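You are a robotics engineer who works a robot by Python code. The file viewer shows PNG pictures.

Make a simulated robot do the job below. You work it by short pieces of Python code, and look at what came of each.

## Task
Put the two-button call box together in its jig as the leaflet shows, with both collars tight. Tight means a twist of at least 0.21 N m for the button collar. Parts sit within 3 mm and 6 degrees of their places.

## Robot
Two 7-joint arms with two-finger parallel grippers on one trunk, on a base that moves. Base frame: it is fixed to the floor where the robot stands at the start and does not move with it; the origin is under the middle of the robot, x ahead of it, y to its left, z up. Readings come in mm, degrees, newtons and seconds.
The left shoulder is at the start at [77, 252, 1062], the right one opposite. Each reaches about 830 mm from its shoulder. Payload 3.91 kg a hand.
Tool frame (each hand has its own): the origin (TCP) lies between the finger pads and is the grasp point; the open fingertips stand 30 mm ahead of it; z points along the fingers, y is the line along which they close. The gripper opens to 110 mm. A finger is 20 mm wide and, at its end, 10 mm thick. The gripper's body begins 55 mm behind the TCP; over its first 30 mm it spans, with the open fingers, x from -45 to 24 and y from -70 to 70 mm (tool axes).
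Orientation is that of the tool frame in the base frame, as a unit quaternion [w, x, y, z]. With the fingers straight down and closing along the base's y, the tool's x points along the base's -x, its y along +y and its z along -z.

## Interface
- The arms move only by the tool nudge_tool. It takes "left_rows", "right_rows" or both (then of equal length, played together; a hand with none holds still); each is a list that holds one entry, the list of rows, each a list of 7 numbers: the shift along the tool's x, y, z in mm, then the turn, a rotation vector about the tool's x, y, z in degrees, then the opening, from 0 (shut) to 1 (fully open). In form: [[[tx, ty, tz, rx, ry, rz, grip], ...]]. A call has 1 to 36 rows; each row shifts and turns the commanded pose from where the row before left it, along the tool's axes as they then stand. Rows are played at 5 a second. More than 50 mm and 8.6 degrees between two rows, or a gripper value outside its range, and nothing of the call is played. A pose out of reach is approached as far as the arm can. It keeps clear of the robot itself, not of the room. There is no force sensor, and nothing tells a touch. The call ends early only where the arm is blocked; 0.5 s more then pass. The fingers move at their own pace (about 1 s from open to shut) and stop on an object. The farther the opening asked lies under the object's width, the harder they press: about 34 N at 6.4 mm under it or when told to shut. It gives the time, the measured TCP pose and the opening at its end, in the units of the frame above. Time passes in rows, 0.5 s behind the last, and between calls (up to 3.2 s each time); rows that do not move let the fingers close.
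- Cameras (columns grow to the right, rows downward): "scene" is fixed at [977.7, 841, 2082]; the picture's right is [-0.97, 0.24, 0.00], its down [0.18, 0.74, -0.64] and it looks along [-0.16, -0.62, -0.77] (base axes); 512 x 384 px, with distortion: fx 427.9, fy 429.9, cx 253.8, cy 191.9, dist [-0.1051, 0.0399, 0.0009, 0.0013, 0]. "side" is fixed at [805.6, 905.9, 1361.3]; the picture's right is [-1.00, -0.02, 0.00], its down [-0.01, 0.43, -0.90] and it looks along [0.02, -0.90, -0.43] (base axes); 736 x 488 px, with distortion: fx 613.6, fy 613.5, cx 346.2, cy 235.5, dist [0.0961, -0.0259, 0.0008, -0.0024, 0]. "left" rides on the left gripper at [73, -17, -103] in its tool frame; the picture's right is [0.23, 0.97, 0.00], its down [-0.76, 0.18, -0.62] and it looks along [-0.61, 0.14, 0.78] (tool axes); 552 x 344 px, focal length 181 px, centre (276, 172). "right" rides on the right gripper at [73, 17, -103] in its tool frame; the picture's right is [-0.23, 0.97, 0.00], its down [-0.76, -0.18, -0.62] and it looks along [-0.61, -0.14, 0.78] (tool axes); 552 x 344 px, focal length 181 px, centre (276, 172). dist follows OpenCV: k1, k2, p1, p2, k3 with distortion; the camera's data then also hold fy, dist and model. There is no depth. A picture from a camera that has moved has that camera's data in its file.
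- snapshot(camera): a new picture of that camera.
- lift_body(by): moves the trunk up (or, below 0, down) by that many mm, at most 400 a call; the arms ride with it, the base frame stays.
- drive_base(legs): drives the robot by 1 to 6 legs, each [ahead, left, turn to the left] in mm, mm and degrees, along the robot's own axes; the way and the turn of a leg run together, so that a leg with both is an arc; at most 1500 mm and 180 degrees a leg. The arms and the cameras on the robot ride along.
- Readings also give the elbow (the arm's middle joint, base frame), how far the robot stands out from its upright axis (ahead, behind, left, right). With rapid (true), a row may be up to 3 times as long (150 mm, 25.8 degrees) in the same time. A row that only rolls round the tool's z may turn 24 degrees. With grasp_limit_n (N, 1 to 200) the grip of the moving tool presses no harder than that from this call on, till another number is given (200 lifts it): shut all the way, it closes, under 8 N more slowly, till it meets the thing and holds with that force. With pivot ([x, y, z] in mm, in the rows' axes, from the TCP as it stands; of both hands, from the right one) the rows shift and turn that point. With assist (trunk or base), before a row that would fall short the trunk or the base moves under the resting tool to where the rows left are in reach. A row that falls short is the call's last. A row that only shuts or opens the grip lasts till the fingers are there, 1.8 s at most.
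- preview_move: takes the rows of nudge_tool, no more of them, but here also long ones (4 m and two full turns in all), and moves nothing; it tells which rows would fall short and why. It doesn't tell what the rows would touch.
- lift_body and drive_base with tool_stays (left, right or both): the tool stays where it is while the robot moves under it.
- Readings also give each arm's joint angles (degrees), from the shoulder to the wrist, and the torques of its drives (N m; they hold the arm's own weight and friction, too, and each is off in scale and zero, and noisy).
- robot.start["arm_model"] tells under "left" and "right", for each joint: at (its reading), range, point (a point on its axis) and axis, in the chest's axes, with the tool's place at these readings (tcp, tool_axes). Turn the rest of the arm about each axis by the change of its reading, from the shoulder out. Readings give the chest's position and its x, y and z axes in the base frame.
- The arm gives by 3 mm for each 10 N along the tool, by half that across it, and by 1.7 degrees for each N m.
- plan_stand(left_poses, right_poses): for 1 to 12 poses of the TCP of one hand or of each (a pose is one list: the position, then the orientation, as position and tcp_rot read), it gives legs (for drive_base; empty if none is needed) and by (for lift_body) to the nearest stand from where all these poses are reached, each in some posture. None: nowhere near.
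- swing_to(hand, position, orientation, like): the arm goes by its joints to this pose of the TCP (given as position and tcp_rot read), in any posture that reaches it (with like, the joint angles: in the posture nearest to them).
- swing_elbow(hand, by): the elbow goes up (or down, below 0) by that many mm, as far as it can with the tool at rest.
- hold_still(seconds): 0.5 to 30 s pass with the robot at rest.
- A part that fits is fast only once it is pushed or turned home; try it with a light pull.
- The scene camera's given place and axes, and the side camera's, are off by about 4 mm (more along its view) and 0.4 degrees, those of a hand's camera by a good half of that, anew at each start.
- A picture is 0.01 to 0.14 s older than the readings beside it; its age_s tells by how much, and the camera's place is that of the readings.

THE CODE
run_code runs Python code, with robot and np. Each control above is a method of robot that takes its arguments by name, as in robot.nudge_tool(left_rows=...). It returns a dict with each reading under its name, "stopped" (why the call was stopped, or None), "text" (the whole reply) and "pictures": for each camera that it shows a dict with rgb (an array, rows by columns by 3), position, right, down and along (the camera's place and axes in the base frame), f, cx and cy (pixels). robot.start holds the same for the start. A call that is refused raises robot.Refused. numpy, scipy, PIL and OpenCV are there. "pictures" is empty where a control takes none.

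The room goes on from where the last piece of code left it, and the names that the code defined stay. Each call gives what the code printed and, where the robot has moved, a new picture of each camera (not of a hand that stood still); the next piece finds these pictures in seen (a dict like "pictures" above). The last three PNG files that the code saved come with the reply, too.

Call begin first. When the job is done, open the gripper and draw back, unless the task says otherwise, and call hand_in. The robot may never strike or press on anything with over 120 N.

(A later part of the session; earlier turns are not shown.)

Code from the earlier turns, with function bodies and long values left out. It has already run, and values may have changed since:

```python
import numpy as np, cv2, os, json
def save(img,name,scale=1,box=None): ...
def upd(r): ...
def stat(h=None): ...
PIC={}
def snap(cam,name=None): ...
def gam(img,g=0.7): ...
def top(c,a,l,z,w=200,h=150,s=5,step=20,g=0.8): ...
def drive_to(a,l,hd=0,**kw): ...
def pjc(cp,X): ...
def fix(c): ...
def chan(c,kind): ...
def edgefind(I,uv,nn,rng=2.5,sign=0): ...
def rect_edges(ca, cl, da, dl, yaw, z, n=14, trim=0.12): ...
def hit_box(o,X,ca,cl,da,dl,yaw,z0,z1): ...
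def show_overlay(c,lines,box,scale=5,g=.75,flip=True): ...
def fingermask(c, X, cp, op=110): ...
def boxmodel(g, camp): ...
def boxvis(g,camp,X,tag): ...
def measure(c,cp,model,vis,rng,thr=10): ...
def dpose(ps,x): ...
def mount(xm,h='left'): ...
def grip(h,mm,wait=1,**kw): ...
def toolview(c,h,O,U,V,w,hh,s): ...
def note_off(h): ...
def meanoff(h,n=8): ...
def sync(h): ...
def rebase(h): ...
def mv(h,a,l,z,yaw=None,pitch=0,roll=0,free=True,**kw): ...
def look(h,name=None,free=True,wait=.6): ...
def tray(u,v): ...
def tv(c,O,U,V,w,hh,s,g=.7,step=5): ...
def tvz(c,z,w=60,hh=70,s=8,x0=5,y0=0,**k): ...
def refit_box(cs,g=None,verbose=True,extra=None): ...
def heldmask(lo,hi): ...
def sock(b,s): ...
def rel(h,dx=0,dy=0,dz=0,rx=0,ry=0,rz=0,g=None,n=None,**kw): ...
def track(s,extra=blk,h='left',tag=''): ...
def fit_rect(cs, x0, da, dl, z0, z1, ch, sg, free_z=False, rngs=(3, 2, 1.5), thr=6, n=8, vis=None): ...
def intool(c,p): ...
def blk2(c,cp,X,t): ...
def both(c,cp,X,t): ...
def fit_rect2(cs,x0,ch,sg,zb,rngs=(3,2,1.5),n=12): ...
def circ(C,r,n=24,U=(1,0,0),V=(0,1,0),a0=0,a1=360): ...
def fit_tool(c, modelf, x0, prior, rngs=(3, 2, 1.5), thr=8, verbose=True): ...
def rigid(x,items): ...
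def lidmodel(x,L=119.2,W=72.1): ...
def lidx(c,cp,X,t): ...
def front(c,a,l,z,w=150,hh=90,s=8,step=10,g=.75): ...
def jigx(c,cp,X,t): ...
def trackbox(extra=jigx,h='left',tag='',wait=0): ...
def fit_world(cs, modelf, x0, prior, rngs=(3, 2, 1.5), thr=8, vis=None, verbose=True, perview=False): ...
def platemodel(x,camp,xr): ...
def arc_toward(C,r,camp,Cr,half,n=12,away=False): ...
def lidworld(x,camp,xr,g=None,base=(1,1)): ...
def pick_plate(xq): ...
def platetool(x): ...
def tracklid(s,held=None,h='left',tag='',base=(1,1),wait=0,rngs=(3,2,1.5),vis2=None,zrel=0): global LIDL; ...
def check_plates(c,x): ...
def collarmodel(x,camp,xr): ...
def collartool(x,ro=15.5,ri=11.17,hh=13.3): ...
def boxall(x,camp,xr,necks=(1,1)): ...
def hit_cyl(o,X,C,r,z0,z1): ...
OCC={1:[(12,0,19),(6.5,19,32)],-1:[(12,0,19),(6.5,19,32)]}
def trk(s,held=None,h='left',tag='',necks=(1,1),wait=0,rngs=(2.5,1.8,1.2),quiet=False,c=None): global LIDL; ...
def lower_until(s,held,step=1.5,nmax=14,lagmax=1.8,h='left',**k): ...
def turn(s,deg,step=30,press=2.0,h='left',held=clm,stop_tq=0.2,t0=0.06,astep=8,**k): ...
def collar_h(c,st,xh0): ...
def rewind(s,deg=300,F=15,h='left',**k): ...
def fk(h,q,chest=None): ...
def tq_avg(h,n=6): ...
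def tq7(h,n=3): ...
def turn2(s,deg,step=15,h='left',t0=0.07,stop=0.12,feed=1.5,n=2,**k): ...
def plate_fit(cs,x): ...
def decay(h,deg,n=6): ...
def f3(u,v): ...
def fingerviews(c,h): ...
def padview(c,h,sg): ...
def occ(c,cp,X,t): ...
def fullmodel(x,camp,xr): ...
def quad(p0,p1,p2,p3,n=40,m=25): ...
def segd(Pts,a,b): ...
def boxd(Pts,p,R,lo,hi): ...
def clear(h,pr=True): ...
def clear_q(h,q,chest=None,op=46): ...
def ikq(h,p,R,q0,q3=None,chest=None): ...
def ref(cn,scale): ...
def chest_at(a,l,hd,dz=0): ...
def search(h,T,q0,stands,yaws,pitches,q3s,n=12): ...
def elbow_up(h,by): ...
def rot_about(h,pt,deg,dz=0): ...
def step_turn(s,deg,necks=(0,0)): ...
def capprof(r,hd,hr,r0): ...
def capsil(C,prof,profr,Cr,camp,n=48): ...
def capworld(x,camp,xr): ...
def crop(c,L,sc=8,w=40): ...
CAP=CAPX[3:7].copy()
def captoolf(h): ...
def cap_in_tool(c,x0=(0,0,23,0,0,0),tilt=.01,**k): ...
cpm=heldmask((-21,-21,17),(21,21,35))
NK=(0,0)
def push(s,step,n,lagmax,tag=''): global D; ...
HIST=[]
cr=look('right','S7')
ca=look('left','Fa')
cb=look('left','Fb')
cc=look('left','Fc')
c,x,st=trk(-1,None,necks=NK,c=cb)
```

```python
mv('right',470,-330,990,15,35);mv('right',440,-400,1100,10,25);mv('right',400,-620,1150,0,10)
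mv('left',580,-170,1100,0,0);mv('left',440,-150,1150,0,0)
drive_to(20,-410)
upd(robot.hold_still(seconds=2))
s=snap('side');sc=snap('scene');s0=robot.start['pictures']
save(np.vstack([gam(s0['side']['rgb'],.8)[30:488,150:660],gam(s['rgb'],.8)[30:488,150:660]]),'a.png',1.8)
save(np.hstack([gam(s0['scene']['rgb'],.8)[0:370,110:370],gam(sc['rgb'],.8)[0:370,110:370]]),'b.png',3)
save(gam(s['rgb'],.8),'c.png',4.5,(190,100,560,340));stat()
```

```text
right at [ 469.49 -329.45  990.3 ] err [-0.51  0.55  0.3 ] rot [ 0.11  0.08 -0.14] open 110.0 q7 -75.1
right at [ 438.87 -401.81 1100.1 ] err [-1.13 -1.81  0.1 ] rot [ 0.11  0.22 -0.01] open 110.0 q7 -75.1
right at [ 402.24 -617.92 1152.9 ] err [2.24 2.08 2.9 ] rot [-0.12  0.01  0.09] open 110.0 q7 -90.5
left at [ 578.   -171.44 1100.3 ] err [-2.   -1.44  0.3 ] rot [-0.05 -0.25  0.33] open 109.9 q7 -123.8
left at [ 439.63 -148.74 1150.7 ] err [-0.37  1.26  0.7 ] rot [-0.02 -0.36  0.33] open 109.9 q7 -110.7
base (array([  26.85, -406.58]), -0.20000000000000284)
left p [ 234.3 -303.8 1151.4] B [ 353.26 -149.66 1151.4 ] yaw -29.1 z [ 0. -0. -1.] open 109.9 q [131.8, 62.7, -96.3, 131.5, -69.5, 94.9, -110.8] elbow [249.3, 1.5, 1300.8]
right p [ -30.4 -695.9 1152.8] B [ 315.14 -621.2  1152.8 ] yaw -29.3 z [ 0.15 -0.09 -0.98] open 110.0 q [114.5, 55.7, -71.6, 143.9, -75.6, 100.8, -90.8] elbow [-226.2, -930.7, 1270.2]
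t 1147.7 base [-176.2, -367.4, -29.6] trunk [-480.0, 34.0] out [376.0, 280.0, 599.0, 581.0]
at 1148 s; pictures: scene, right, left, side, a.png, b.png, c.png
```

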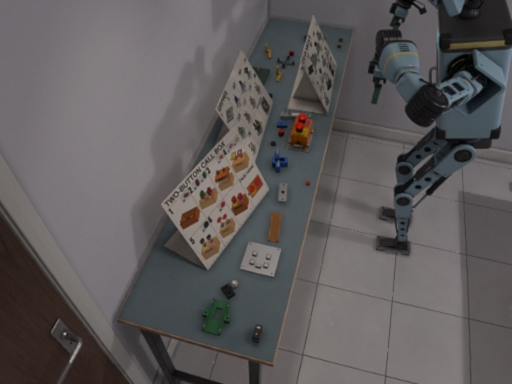

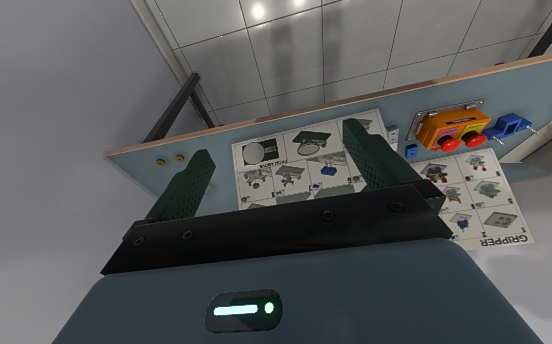

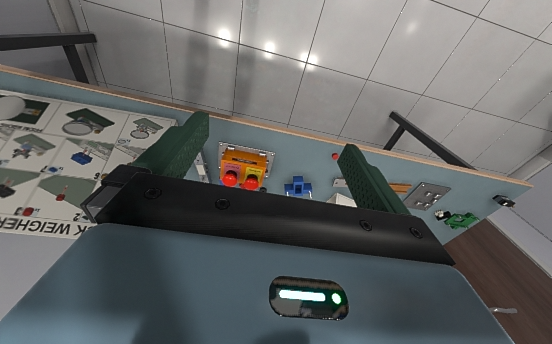

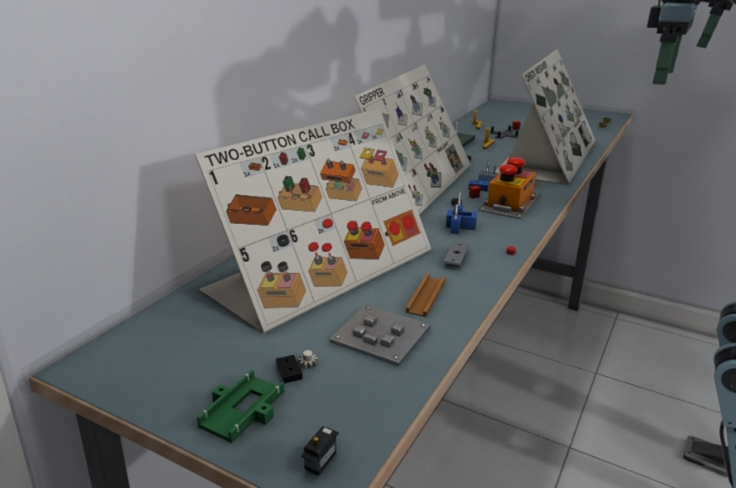

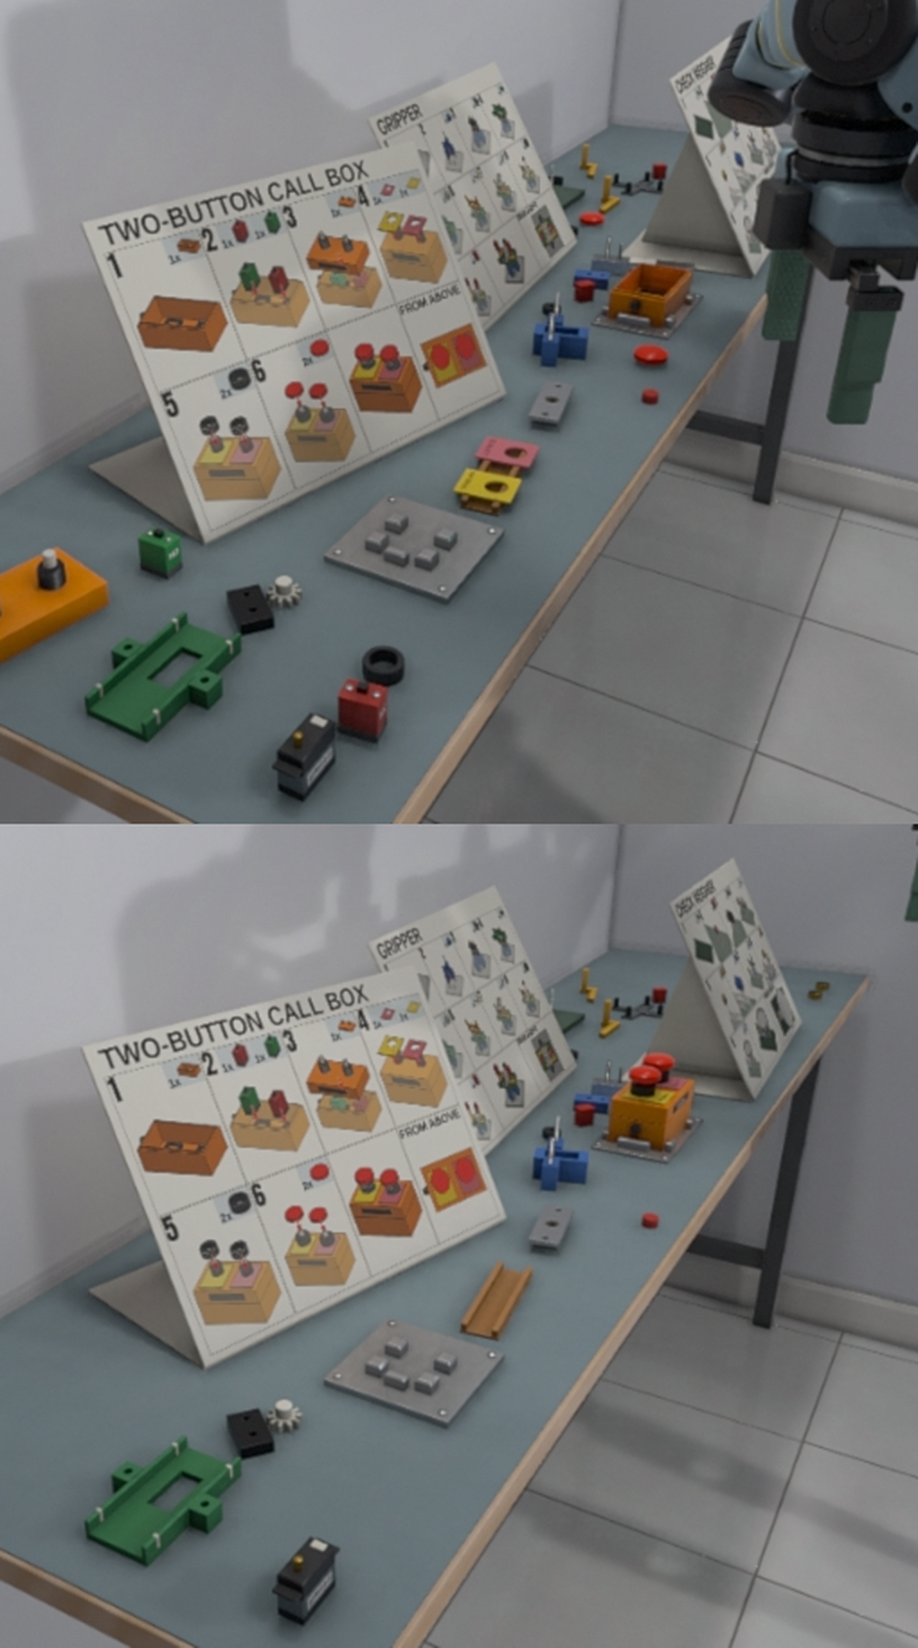

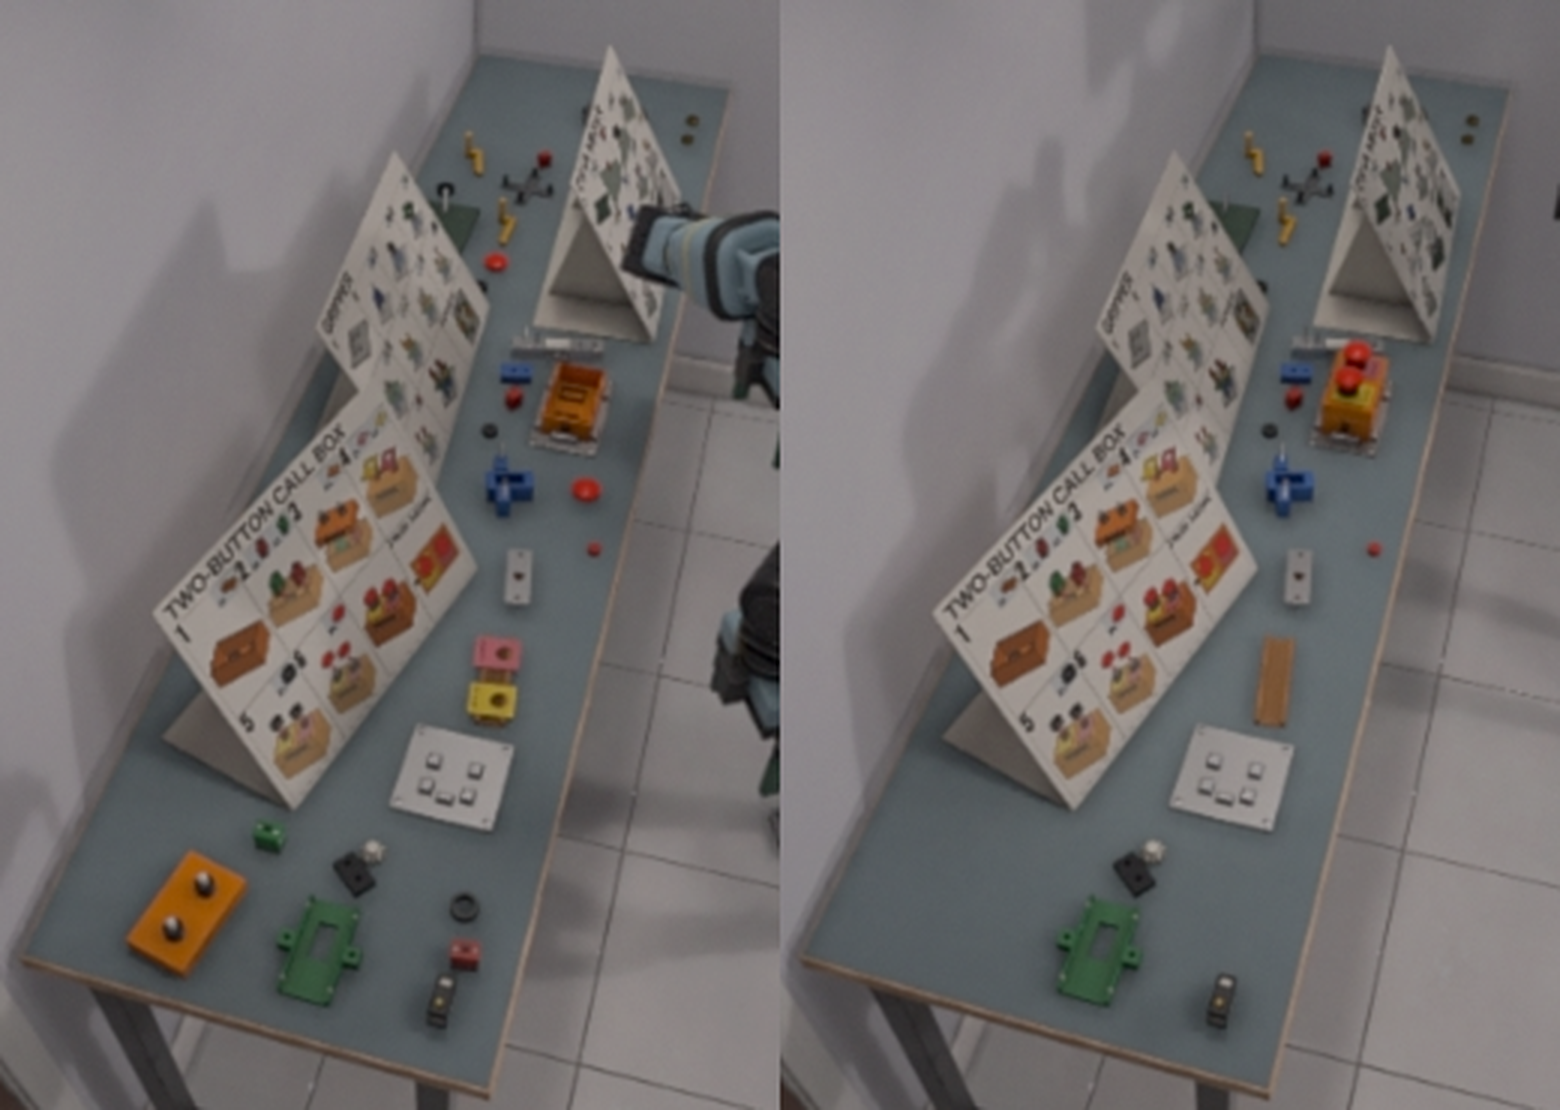

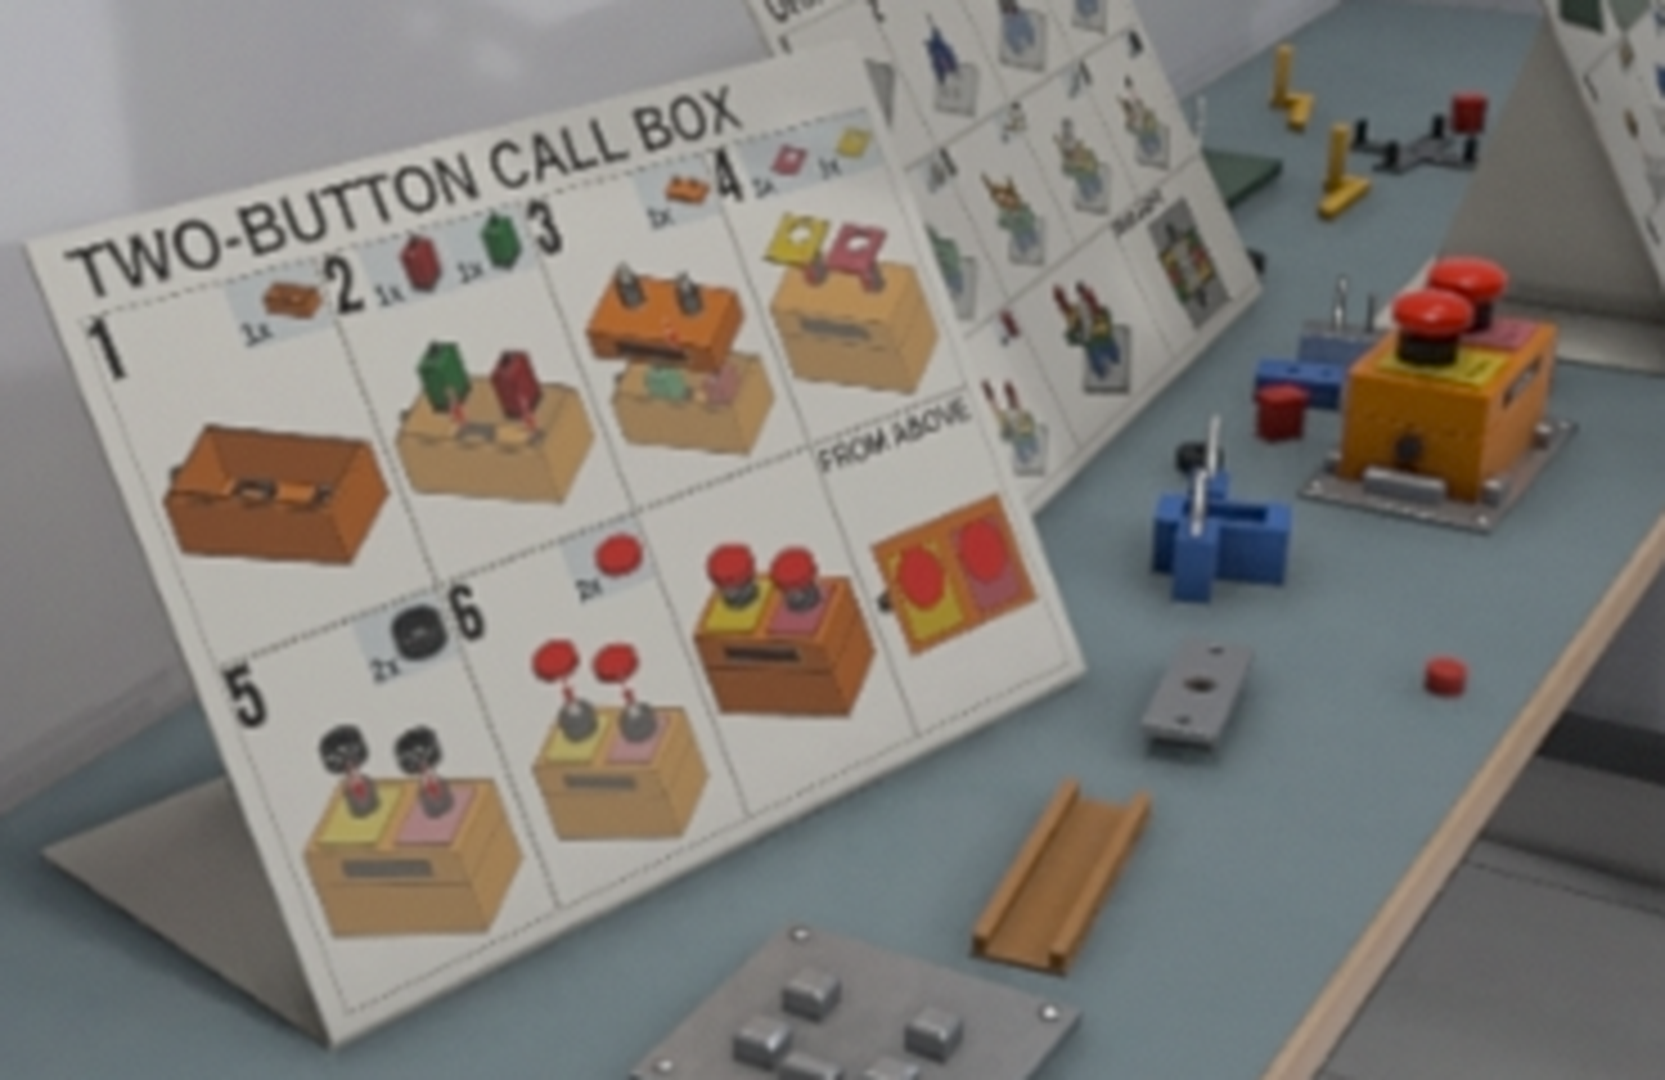

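Request:
hand_in()

```text
Handed in.
```

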